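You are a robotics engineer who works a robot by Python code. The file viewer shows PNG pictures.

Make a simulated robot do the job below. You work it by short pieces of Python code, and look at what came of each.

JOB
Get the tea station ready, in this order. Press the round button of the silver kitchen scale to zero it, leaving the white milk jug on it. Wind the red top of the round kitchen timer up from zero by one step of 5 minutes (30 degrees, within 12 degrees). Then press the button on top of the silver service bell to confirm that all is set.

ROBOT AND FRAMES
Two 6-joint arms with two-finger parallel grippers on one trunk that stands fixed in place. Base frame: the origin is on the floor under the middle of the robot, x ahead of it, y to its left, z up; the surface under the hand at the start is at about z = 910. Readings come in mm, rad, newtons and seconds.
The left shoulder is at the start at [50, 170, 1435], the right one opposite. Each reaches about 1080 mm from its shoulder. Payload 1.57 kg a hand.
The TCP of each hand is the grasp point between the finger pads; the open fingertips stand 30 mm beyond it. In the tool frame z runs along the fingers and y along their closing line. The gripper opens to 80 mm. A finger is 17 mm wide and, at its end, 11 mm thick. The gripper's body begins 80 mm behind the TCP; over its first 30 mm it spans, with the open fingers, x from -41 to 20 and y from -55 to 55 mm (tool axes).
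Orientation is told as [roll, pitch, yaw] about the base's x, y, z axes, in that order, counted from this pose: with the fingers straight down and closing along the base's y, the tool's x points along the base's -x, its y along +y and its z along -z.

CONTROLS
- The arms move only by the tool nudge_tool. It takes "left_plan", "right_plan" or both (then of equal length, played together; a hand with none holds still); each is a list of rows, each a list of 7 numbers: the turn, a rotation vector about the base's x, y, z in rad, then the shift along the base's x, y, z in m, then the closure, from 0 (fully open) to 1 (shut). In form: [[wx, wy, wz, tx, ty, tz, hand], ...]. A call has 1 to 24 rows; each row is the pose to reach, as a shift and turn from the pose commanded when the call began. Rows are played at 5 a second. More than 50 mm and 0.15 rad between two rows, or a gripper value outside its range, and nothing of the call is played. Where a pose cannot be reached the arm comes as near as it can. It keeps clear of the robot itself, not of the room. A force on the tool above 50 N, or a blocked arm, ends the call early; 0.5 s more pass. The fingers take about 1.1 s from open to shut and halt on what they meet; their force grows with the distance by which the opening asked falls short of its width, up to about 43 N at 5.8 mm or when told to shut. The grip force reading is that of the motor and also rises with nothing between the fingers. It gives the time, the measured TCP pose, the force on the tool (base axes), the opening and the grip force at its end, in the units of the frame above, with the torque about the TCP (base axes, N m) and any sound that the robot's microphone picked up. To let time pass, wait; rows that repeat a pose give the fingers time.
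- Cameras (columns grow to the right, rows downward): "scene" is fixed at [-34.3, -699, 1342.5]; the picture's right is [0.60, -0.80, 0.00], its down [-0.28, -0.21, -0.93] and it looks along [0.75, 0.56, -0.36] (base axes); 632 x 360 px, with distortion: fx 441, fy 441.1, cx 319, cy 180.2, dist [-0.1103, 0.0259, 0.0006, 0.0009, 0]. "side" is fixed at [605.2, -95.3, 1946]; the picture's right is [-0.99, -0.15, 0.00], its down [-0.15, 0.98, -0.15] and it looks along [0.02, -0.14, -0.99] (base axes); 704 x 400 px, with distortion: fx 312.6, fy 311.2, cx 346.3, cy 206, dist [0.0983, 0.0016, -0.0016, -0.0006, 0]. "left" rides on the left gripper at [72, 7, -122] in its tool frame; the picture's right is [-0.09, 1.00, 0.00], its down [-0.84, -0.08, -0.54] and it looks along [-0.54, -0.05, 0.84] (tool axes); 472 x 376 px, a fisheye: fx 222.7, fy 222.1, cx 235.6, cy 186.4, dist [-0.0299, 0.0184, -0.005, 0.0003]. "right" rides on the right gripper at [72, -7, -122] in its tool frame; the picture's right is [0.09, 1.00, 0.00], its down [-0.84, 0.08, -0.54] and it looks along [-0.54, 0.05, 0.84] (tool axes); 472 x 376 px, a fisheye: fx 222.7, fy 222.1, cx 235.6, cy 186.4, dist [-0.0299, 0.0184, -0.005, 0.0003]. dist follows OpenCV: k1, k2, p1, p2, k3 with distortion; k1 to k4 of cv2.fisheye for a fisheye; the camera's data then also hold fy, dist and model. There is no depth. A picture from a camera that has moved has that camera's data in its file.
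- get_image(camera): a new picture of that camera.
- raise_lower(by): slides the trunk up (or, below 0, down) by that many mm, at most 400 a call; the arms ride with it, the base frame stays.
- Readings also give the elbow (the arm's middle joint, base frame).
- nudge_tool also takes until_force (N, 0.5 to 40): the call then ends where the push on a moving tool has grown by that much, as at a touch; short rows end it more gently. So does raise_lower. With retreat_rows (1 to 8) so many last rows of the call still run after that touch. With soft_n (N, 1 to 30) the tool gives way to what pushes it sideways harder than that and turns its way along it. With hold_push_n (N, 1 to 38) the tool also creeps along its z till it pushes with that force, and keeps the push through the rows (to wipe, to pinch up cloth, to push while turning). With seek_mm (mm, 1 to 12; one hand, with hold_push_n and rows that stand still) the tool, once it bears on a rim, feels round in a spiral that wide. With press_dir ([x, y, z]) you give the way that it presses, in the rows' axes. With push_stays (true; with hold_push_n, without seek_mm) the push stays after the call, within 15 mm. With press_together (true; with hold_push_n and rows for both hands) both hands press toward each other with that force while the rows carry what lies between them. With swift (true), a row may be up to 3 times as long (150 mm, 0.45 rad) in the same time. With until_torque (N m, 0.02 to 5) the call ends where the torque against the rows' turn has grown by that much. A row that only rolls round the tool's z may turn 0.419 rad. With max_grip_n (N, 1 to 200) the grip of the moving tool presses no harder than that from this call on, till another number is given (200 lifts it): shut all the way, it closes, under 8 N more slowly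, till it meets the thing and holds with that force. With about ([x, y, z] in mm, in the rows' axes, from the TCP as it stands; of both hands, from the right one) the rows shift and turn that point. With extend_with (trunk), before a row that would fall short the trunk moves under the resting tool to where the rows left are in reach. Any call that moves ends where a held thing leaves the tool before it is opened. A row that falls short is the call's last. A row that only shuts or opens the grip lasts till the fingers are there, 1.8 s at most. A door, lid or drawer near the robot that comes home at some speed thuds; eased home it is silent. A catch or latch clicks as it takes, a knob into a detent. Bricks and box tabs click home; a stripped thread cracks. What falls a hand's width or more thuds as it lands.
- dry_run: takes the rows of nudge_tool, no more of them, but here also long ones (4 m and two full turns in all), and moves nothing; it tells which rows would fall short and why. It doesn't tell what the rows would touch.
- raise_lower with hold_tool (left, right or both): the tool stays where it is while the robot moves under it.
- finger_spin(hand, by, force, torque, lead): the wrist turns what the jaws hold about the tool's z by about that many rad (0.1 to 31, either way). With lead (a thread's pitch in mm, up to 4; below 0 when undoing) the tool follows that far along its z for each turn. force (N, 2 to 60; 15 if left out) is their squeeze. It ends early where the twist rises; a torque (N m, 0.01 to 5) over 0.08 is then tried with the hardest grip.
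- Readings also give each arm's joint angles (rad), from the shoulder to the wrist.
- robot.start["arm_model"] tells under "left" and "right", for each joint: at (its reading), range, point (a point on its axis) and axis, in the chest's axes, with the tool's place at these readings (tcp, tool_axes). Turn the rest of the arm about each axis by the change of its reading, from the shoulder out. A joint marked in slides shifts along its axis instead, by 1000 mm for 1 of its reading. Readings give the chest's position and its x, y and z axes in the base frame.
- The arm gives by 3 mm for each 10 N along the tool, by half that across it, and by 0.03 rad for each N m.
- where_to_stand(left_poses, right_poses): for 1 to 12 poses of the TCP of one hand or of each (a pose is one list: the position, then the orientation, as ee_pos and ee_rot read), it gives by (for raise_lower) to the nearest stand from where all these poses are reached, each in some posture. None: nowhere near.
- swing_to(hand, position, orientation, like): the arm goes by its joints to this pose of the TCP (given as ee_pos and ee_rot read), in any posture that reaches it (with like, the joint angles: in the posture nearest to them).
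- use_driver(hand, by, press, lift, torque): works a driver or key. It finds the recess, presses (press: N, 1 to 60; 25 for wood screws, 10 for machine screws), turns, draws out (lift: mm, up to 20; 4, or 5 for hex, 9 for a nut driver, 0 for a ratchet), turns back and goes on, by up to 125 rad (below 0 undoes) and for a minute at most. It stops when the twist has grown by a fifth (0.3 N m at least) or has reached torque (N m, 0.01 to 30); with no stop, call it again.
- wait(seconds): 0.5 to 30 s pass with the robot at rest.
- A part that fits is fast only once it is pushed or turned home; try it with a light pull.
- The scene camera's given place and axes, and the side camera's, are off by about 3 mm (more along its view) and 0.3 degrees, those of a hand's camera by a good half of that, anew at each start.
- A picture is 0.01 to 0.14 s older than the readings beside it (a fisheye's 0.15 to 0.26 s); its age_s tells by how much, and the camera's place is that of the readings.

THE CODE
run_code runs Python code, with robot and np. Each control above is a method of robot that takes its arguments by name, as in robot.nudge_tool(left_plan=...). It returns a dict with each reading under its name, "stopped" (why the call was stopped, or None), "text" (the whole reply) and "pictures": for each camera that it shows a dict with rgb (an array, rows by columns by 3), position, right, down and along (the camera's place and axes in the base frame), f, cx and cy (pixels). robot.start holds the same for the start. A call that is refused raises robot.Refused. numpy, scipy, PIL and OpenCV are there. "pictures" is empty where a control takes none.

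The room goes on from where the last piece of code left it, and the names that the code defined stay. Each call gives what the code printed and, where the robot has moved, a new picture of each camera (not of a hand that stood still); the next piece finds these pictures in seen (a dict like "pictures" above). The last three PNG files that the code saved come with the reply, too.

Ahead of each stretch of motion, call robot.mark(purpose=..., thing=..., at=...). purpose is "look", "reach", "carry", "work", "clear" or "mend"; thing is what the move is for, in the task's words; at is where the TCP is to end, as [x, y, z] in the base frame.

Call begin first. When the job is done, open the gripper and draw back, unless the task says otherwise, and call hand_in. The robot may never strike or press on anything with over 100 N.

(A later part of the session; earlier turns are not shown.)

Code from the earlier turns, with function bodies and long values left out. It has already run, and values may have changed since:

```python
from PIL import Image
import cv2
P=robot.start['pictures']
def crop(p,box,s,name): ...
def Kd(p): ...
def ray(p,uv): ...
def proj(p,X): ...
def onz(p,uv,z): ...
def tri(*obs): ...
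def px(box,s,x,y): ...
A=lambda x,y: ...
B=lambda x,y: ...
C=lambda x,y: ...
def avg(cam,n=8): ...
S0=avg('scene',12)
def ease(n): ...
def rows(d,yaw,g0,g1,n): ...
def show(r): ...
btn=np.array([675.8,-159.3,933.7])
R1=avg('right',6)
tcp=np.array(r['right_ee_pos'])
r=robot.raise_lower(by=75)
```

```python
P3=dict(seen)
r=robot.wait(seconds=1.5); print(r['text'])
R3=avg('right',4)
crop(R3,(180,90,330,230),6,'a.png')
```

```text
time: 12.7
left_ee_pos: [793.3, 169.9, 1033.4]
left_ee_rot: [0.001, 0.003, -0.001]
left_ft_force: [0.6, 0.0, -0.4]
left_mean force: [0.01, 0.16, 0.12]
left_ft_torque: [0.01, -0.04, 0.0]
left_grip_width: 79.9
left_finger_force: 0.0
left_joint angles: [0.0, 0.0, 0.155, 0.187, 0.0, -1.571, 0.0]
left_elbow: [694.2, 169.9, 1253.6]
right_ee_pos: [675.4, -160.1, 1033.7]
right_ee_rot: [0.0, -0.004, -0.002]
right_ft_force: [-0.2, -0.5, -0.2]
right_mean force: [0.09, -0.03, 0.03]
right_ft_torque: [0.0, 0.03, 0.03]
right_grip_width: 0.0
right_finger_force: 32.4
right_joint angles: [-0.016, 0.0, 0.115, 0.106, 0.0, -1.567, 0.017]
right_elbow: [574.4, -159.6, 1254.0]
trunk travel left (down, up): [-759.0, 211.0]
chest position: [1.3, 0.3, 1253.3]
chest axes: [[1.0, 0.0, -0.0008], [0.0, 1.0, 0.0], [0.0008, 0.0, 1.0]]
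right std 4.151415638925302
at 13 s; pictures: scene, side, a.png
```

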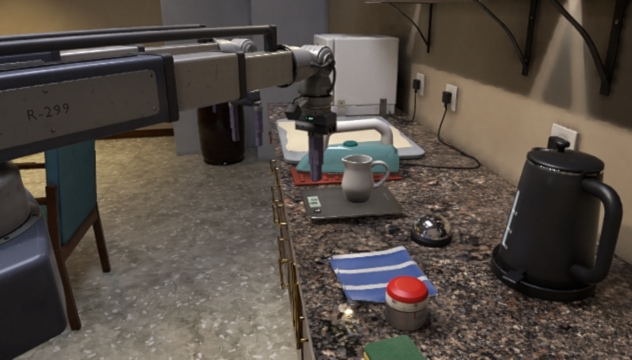

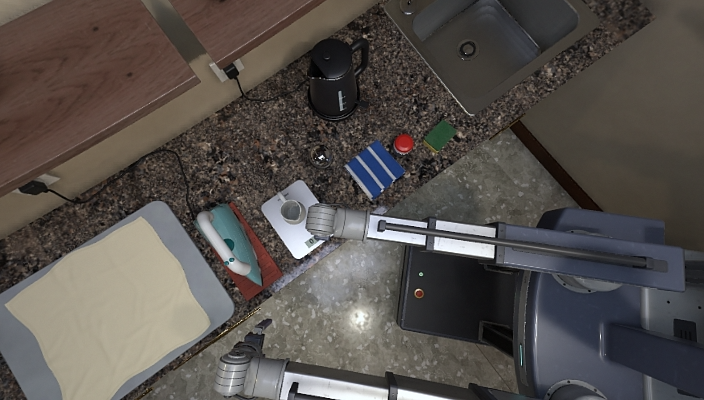

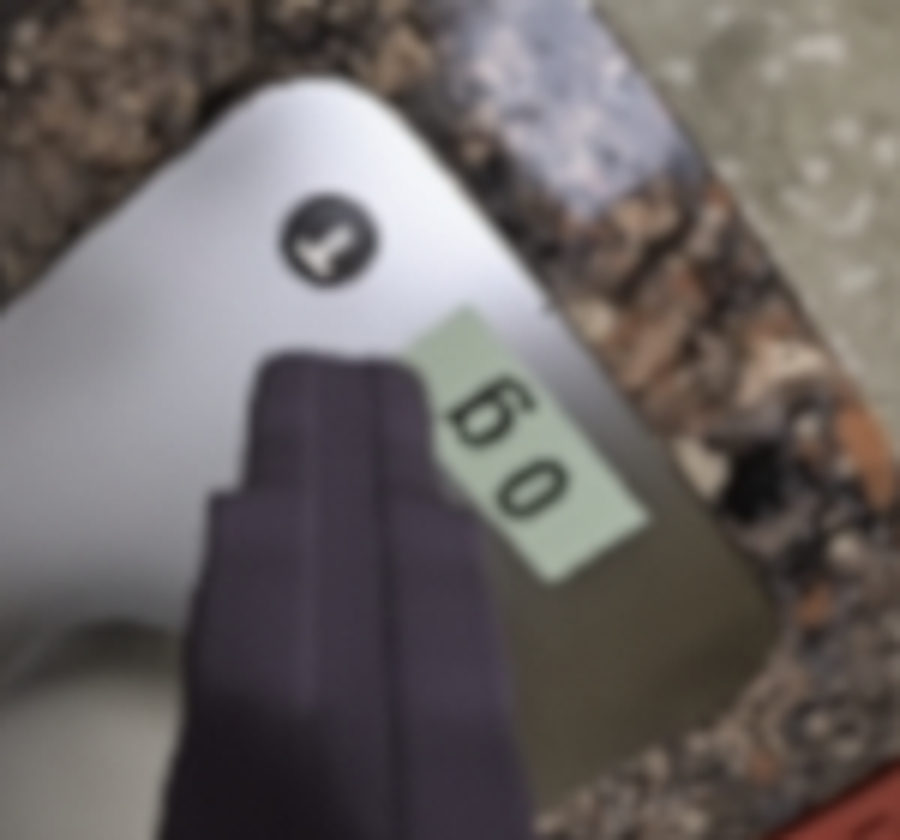

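```python
Rr=lambda x,y:(P['right'],px((180,90),5,x,y))
Sb=lambda x,y:(P['scene'],px((375,265),14,x,y))
print(tri(Rr(238,229),Sb(458,268),A(926,134)))
print(tri(Rr(238,229),Sb(458,268)))
def overlay(p,box,s,circles,name,gain=1):
    im=Image.fromarray(np.clip(p['rgb'].astype(float)*gain,0,255).astype(np.uint8)).crop(box); im=np.array(im.resize((im.width*s,im.height*s),Image.BICUBIC))
    t=np.linspace(0,2*np.pi,37)
    for (x,y,z,rad) in circles:
        u=proj(p,np.c_[x+rad*np.cos(t),y+rad*np.sin(t),np.full_like(t,z)])
        u=((u-box[:2]+.5)*s-.5).round().astype(int)
        for q in u: cv2.circle(im,tuple(int(a) for a in q),2,(0,255,0),-1)
    Image.fromarray(im).save(name)
T=tri(Rr(238,229),Sb(458,268))[0]
cs=[(T[0],T[1],T[2],18),(T[0],T[1],T[2]-13,30),(T[0],T[1],T[2]-28,30),(T[0],T[1],910,30)]
overlay(S0,(375,265,445,340),14,cs,'a.png',1.5)
overlay(P['right'],(200,105,260,165),14,cs,'b.png')
```

```text
(array([ 475.8, -475.5,  973. ]), [2.6, 2.1, 2.2])
(array([ 472.2, -477.5,  977.8]), [0.7, 0.7])
at 13 s; pictures: a.png, b.png
```

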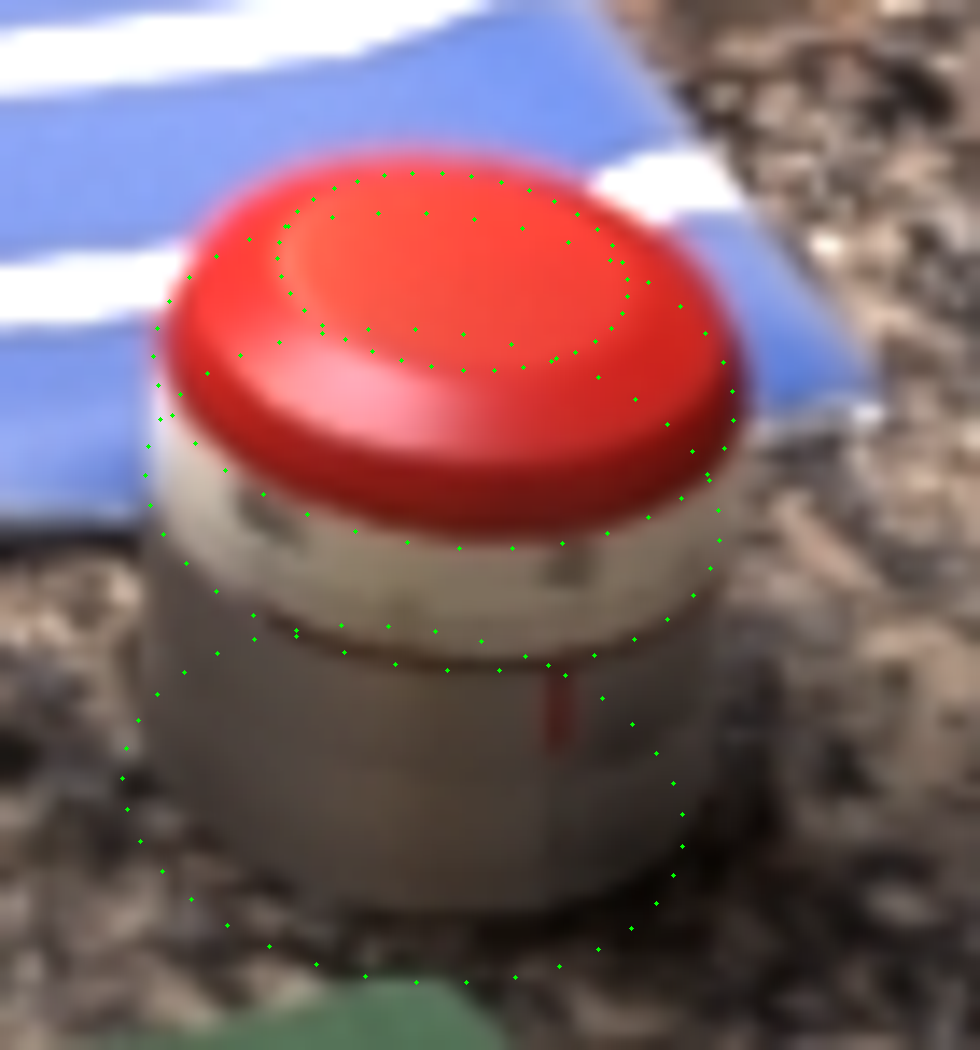

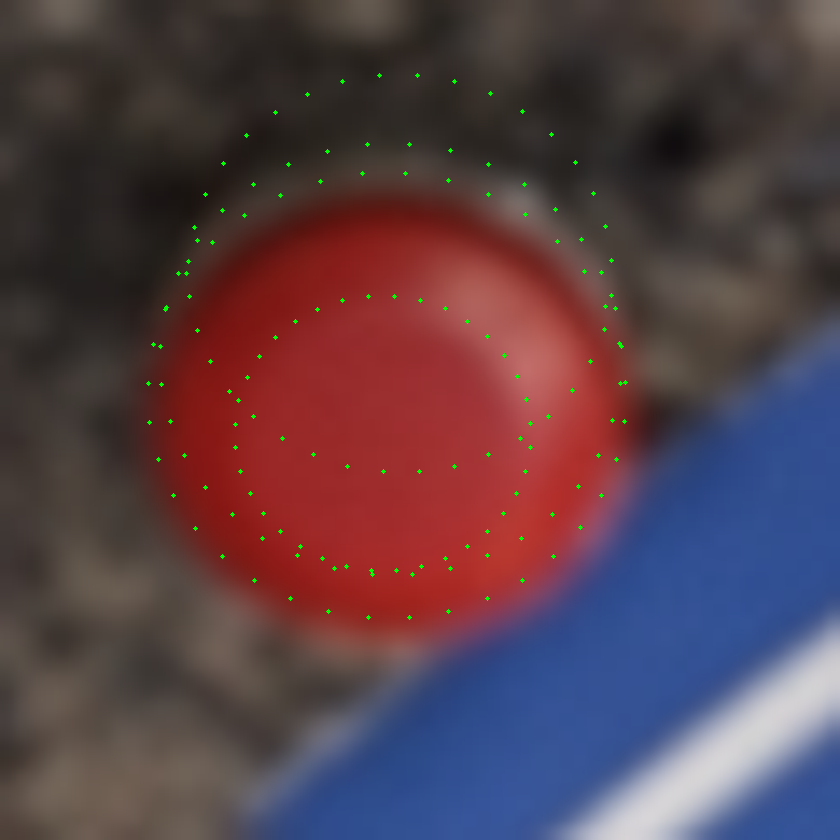

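```python
tim=np.array([477,-475.5])
robot.mark(purpose='reach',thing='red top of the round kitchen timer',at=[477,-475.5,980])
pl=rows(tim-np.array(r['right_ee_pos'][:2]),np.radians(30),1,0,13)
print(robot.dry_run(right_plan=pl)['text'])
r=robot.nudge_tool(right_plan=pl); print(r['text'])
R4=avg('right',6); S4=avg('scene',4)
cs=[(tim[0],tim[1],972,18),(tim[0],tim[1],960,30.5),(tim[0],tim[1],945,30.5),(tim[0],tim[1],912,30.5)]
overlay(R4,(185,95,285,195),10,cs,'a.png')
overlay(S4,(360,235,460,340),10,cs,'b.png',1.4)
```

```text
every row is in reach
time: 14.6
left_ee_pos: [793.2, 169.9, 1033.4]
left_ee_rot: [0.001, 0.003, -0.001]
left_ft_force: [0.0, -0.3, 0.2]
left_ft_torque: [-0.02, -0.01, 0.0]
left_grip_width: 79.9
left_finger_force: 0.0
left_joint angles: [0.0, 0.0, 0.155, 0.187, 0.0, -1.571, 0.0]
left_elbow: [694.2, 169.9, 1253.6]
right_ee_pos: [569.7, -326.7, 1032.8]
right_ee_rot: [0.003, -0.005, 0.276]
right_ft_force: [-0.8, 0.4, -0.1]
right_ft_torque: [-0.01, 0.03, 0.04]
right_grip_width: 61.8
right_finger_force: 0.0
right_joint angles: [0.295, 0.0, 0.075, 0.066, 0.005, -1.569, -0.571]
right_elbow: [472.2, -297.8, 1256.2]
right hand out of reach, approached as far as the arm can: row 7 (row 7: the arm can't take that pose from this posture; short by 12.0 mm and 0.017 rad)
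right joints allow a turn about the tool's z of: [3.491, -2.443]
trunk travel left (down, up): [-759.0, 211.0]
chest position: [1.2, 0.1, 1253.3]
chest axes: [[1.0, 0.0001, -0.0008], [-0.0001, 1.0, 0.0001], [0.0008, -0.0001, 1.0]]
right std 2.0831515723224343
scene std 0.6204693821603608
at 15 s; pictures: scene, right, side, a.png, b.png
```

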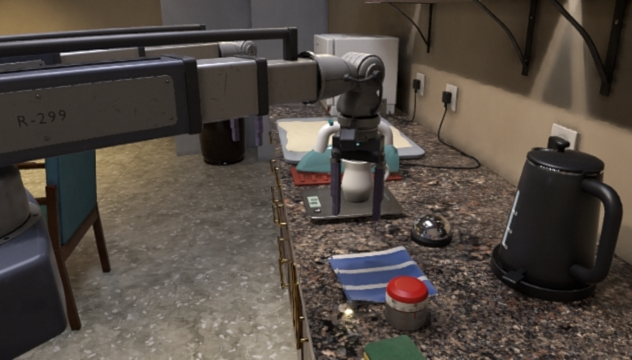

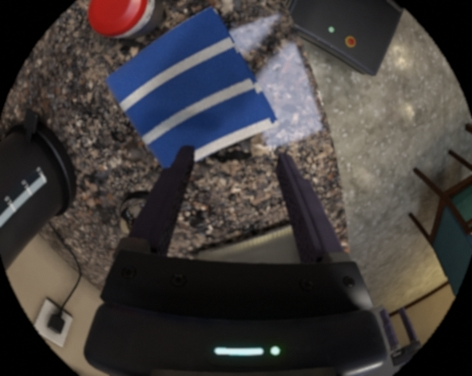

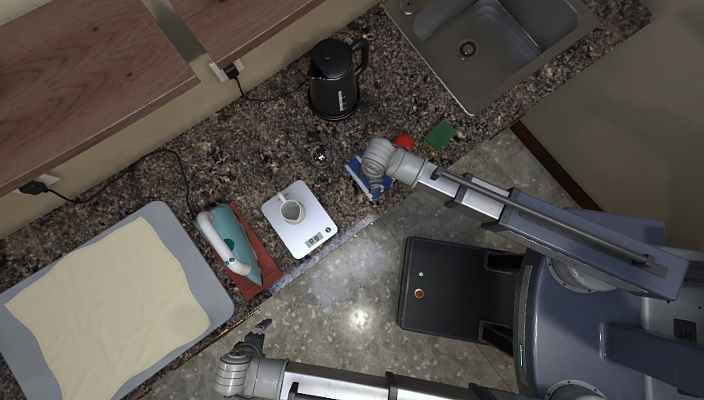

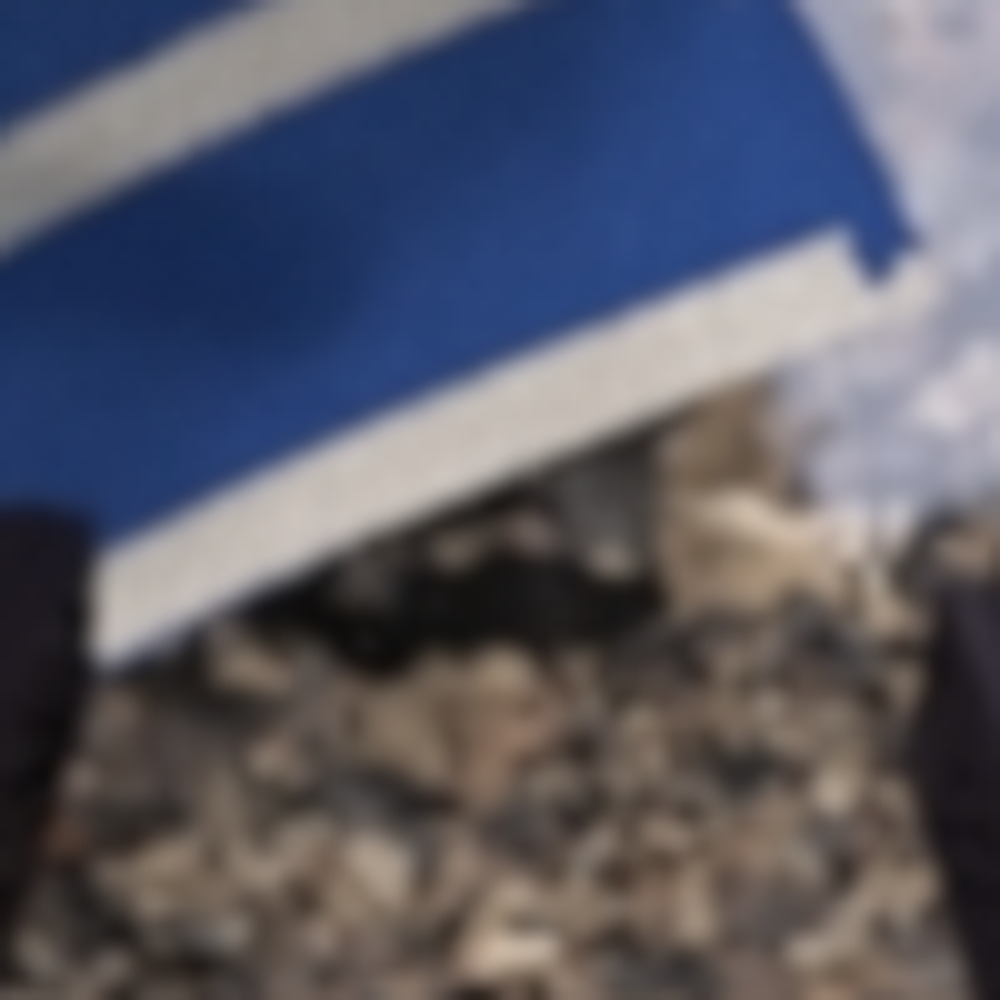

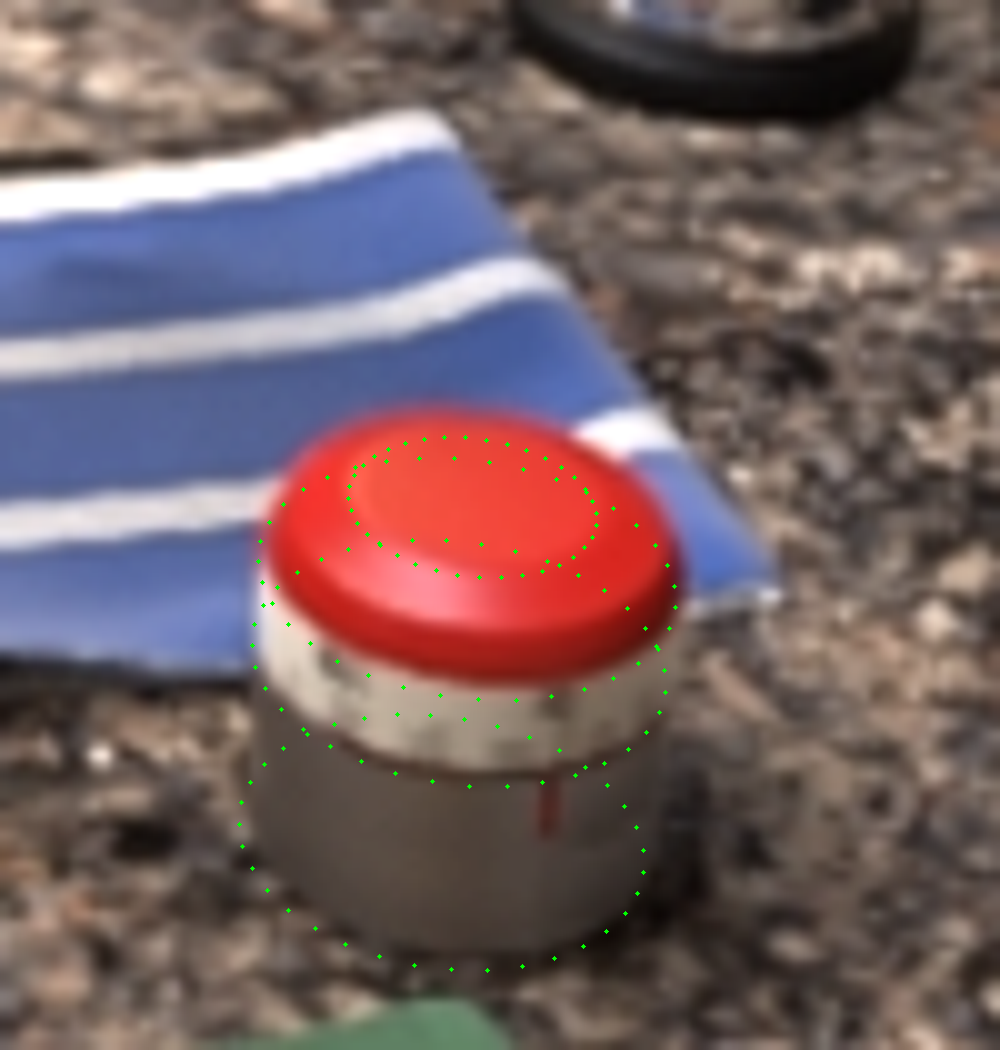

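```python
crop(R4,(80,0,180,60),10,'a.png')
overlay(R4,(80,0,180,60),10,cs,'b.png')
g=S4['fl'][292:322,382:432].mean(2)
g=np.clip((g-40)/(170-40),0,1)*255
Image.fromarray(g.astype(np.uint8)).resize((1000,600),Image.LANCZOS).save('c.png')
print(robot.dry_run(right_plan=[[0,0,0,0,0,0,0]])['text'])
```

```text
every row is in reach
at 15 s; pictures: scene, side, a.png, b.png, c.png
```

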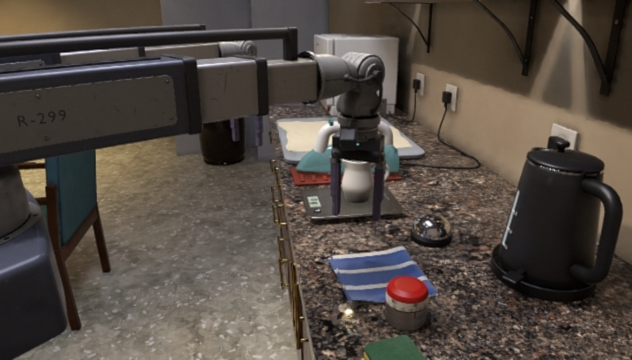

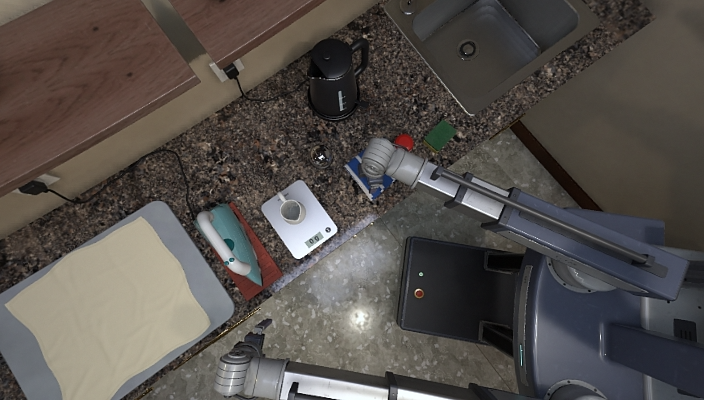

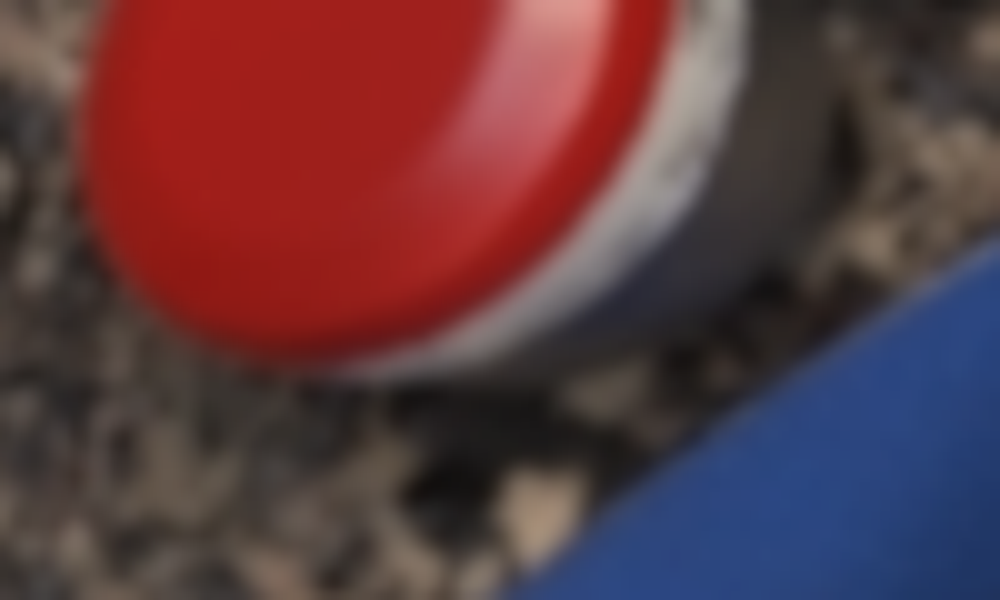

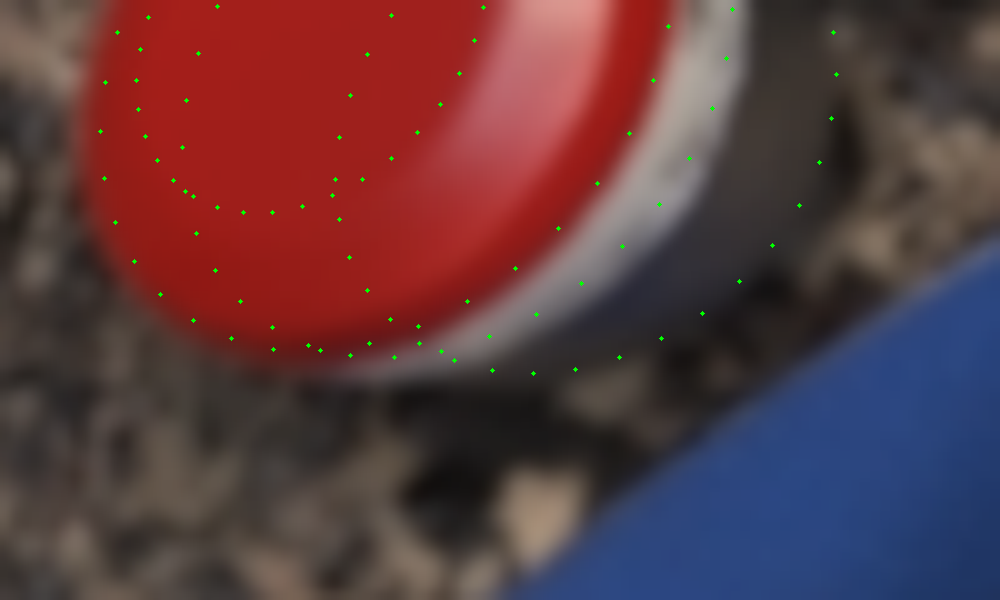

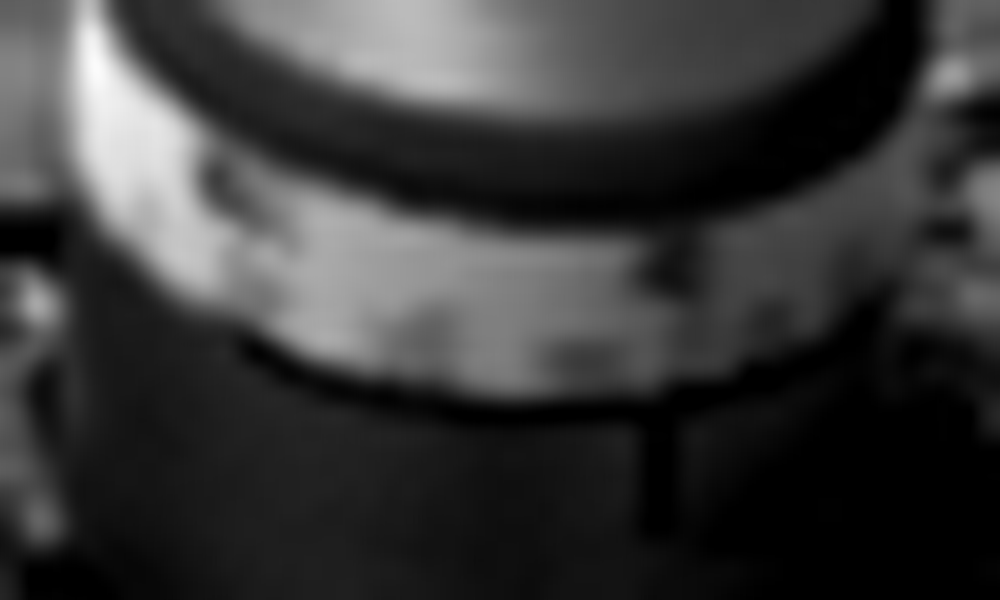

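```python
tim=np.array([478,-475.3])
robot.mark(purpose='reach',thing='red top of the round kitchen timer',at=[478,-475.3,981])
pl=rows(tim-np.array(r['right_ee_pos'][:2]),np.radians(30)-r['right_ee_rot'][2],0,0,11)
r=robot.nudge_tool(right_plan=pl); print(r['text'])
R5=avg('right',8); S5=avg('scene',4)
cs=[(tim[0],tim[1],974,18),(tim[0],tim[1],962,31.5),(tim[0],tim[1],947,31.5),(tim[0],tim[1],914,31.5)]
overlay(R5,(185,90,285,190),10,cs,'a.png')
overlay(S5,(360,235,460,340),10,cs,'b.png',1.4)
crop(R5,(195,95,275,145),12,'c.png')
```

```text
time: 16.3
left_ee_pos: [792.9, 170.0, 1033.6]
left_ee_rot: [0.001, 0.003, -0.001]
left_ft_force: [0.3, 0.0, -0.1]
left_ft_torque: [0.0, -0.01, -0.05]
left_grip_width: 79.9
left_finger_force: 0.0
left_joint angles: [0.0, 0.0, 0.155, 0.187, 0.0, -1.571, 0.0]
left_elbow: [694.2, 169.9, 1253.6]
right_ee_pos: [538.6, -381.3, 1032.3]
right_ee_rot: [0.002, -0.004, 0.36]
right_ft_force: [0.1, -0.6, 0.2]
right_ft_torque: [0.02, -0.03, 0.03]
right_grip_width: 79.6
right_finger_force: 0.0
right_joint angles: [0.41, 0.0, 0.07, 0.061, 0.007, -1.569, -0.77]
right_elbow: [442.7, -341.4, 1254.7]
right hand out of reach, approached as far as the arm can: row 5 (row 5: the arm can't take that pose from this posture; short by 13.0 mm and 0.017 rad)
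right joints allow a turn about the tool's z of: [3.665, -2.094]
trunk travel left (down, up): [-759.0, 211.0]
chest position: [1.0, -0.1, 1253.3]
chest axes: [[1.0, 0.0, -0.0006], [0.0, 1.0, 0.0003], [0.0006, -0.0003, 1.0]]
right std 2.046424839182766
scene std 0.6201863891481231
at 16 s; pictures: scene, right, side, a.png, b.png, c.png
```

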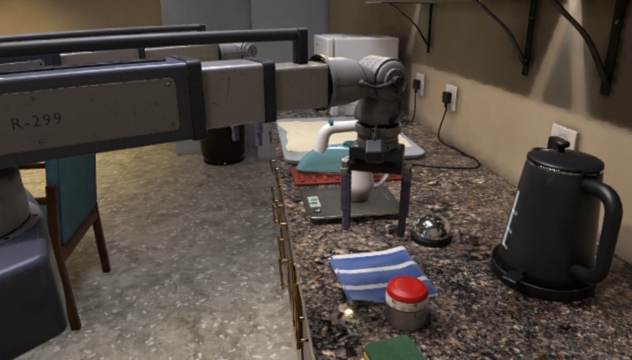

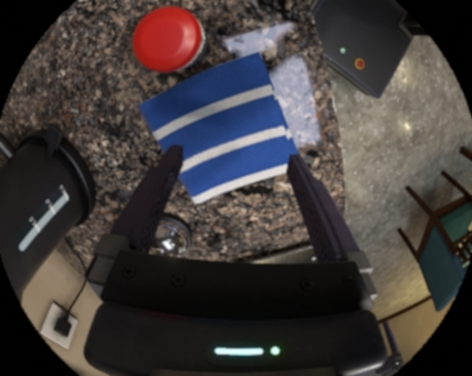

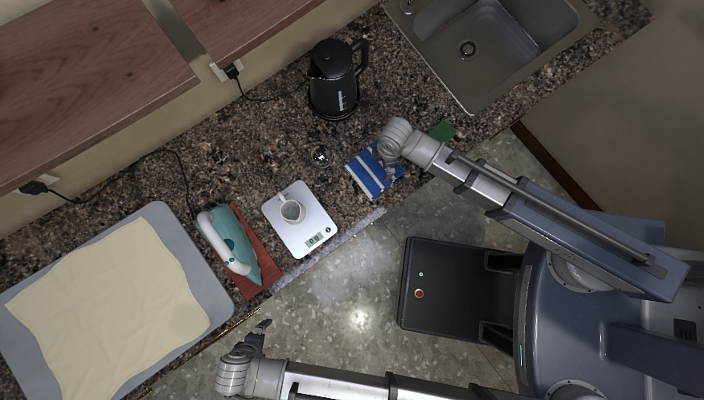

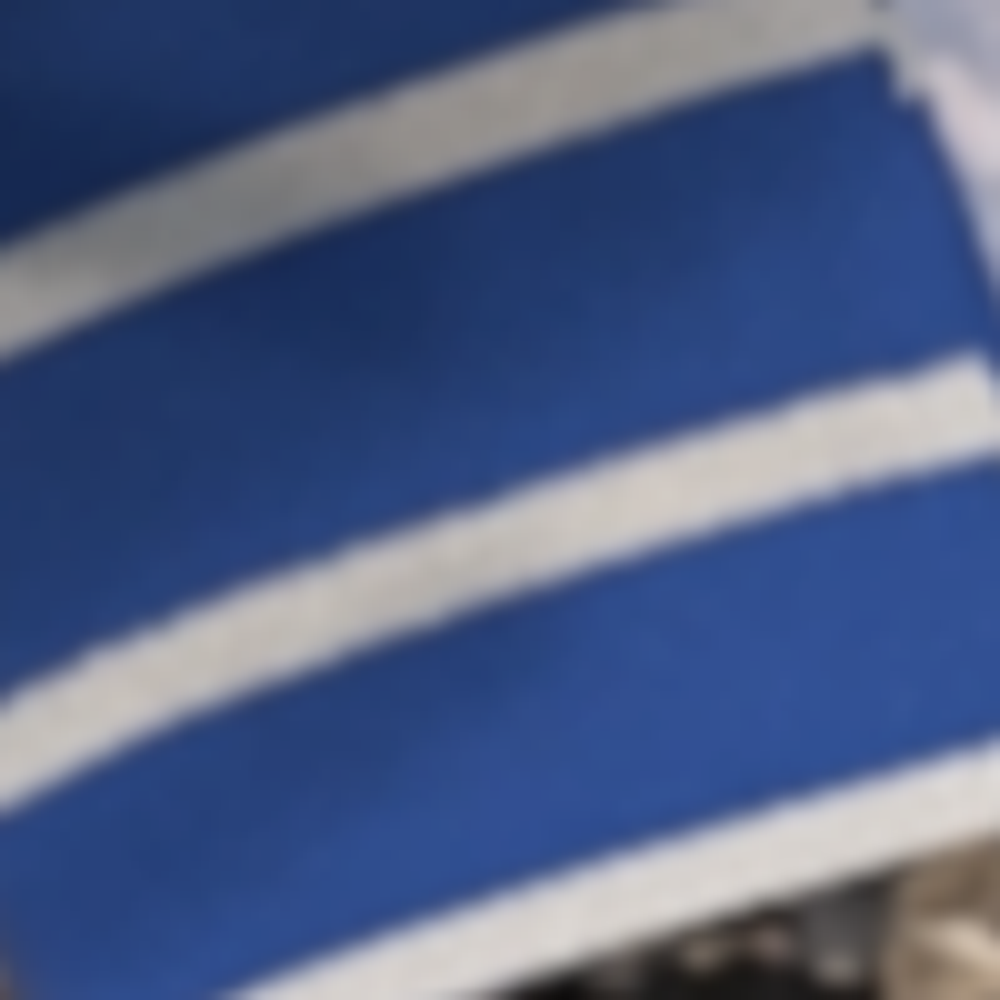

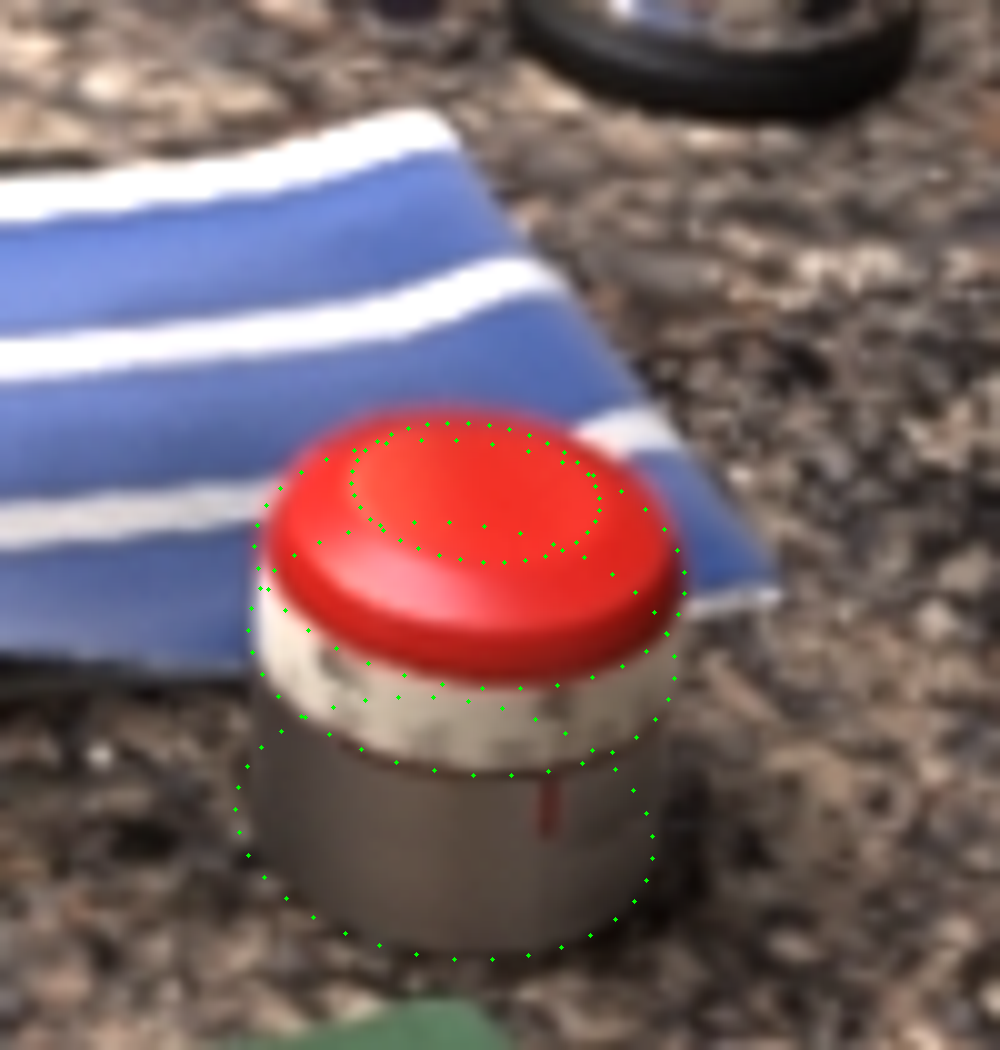

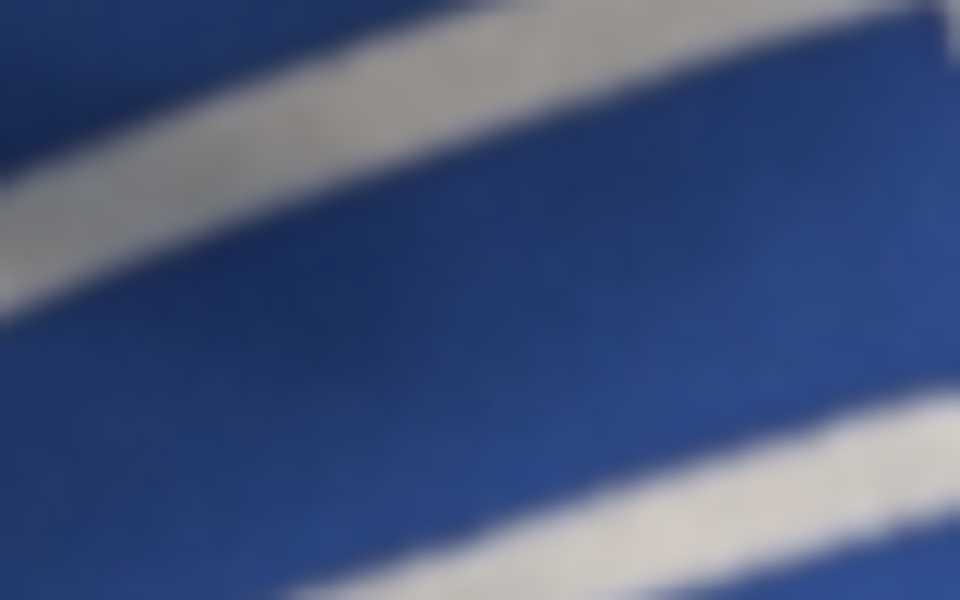

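```python
d=tim-np.array(r['right_ee_pos'][:2]); dy=np.radians(30)-r['right_ee_rot'][2]
pl=rows(d,dy,0,0,8)
print(robot.dry_run(right_plan=pl))if False else print(robot.dry_run(right_plan=pl)['text'])
for dz in (-4,-3,-2,-1.5,-1,-.75,-.5,-.25,-.1,0,.1,.25,.5,.75,1,1.5,2,3,4):
    a=robot.dry_run(right_plan=[[0,0,0,0,0,dz/1000,0]])['text']
    b=robot.dry_run(right_plan=[q[:5]+[dz/1000,0] for q in pl])['text']
    print(dz,a[:130],'|',b[:130])
overlay(R5,(120,0,220,90),10,cs,'a.png')
```

```text
every row is in reach
-4 right hand would fall short: row 1 (row 1: the arm can't take that pose from this posture; short by 3.0 mm and 0.0 rad; no clear p | right hand would fall short: row 1, 2, 3, 4, 5, 6, 7, 8 (row 1: the arm can't take that pose from this posture; short by 4.0 mm an
-3 every row is in reach | right hand would fall short: row 3, 4, 5, 6, 7, 8 (row 3: the arm can't take that pose from this posture; short by 18.0 mm and 0.0
-2 every row is in reach | right hand would fall short: row 5, 6, 7, 8 (row 5: the arm can't take that pose from this posture; short by 22.0 mm and 0.035 rad
-1.5 every row is in reach | right hand would fall short: row 5, 6, 7 (row 5: the arm can't take that pose from this posture; short by 11.0 mm and 0.017 rad; n
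-1 every row is in reach | every row is in reach
-0.75 every row is in reach | every row is in reach
-0.5 every row is in reach | every row is in reach
-0.25 every row is in reach | every row is in reach
-0.1 every row is in reach | every row is in reach
0 every row is in reach | every row is in reach
0.1 every row is in reach | every row is in reach
0.25 every row is in reach | every row is in reach
0.5 every row is in reach | every row is in reach
0.75 every row is in reach | every row is in reach
1 every row is in reach | every row is in reach
1.5 every row is in reach | every row is in reach
2 every row is in reach | right hand would fall short: row 1, 2 (row 1: the arm can't take that pose from this posture; short by 4.0 mm and 0.0 rad; another
3 right hand would fall short: row 1 (row 1: the arm can't take that pose from this posture; short by 4.0 mm and 0.0 rad; no clear p | right hand would fall short: row 1, 2, 3, 4 (row 1: the arm can't take that pose from this posture; short by 5.0 mm and 0.0 rad; n
4 right hand would fall short: row 1 (row 1: the arm can't take that pose from this posture; short by 5.0 mm and 0.0 rad; no clear p | right hand would fall short: row 1, 2, 3, 4, 7, 8 (row 1: the arm can't take that pose from this posture; short by 6.0 mm and 0.0
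at 16 s; pictures: scene, side, a.png
```

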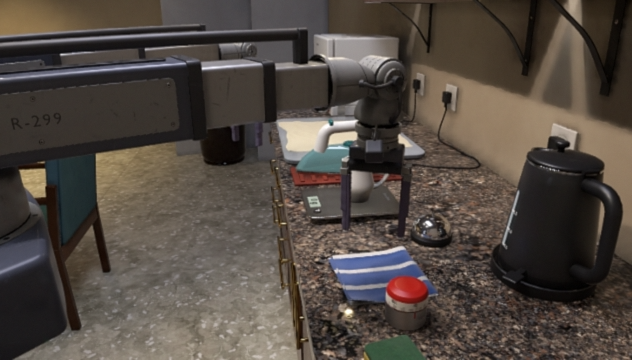

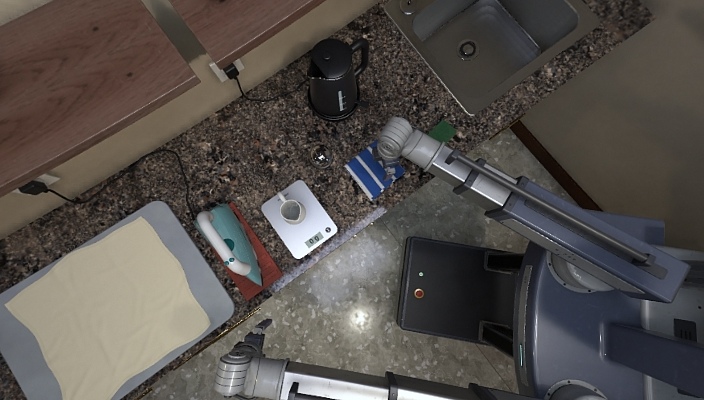

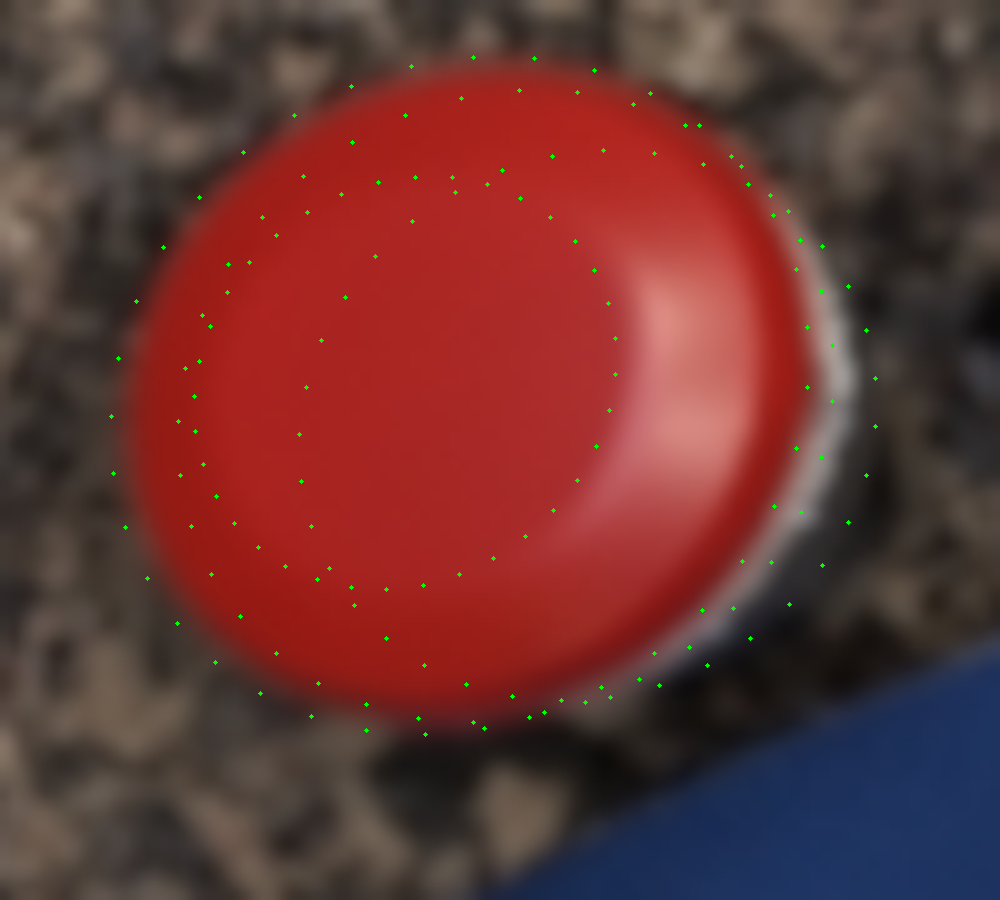

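```python
tim=np.array([477.6,-474.5])
robot.mark(purpose='reach',thing='red top of the round kitchen timer',at=[477.6,-474.5,981])
r=robot.swing_to(hand='right',position=[477.6,-474.5,1033.5],orientation=[0,0,0.5236],like=[0.62,0,0.06,0.055,0,-1.571,-1.143]); print(r['text'])
R6=avg('right',8); S6=avg('scene',4)
cs=[(tim[0],tim[1],974,18),(tim[0],tim[1],962,31),(tim[0],tim[1],947,31),(tim[0],tim[1],914,31)]
overlay(R6,(185,90,285,190),10,cs,'a.png')
overlay(S6,(360,235,460,340),10,cs,'b.png',1.4)
crop(R6,(195,90,275,140),12,'c.png')
```

```text
time: 17.5
left_ee_pos: [792.8, 169.9, 1033.6]
left_ee_rot: [0.001, 0.003, -0.001]
left_ft_force: [-0.3, -1.1, 0.4]
left_ft_torque: [0.01, 0.01, 0.0]
left_grip_width: 79.9
left_finger_force: 0.1
left_joint angles: [0.0, 0.0, 0.155, 0.187, 0.0, -1.571, 0.0]
left_elbow: [694.2, 169.9, 1253.6]
right_ee_pos: [475.5, -475.2, 1032.7]
right_ee_rot: [0.005, -0.004, 0.521]
right_ft_force: [0.1, 0.4, 0.2]
right_ft_torque: [0.0, 0.04, -0.02]
right_grip_width: 79.6
right_finger_force: 0.0
right_joint angles: [0.621, 0.0, 0.066, 0.058, 0.005, -1.574, -1.143]
right_elbow: [395.0, -417.8, 1251.9]
trunk travel left (down, up): [-759.0, 211.0]
chest position: [0.3, -0.4, 1252.5]
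chest axes: [[1.0, 0.0002, -0.0006], [-0.0002, 1.0, 0.0005], [0.0006, -0.0005, 1.0]]
right std 2.4533876633068927
scene std 0.6202860887870189
at 18 s; pictures: scene, right, side, a.png, b.png, c.png
```

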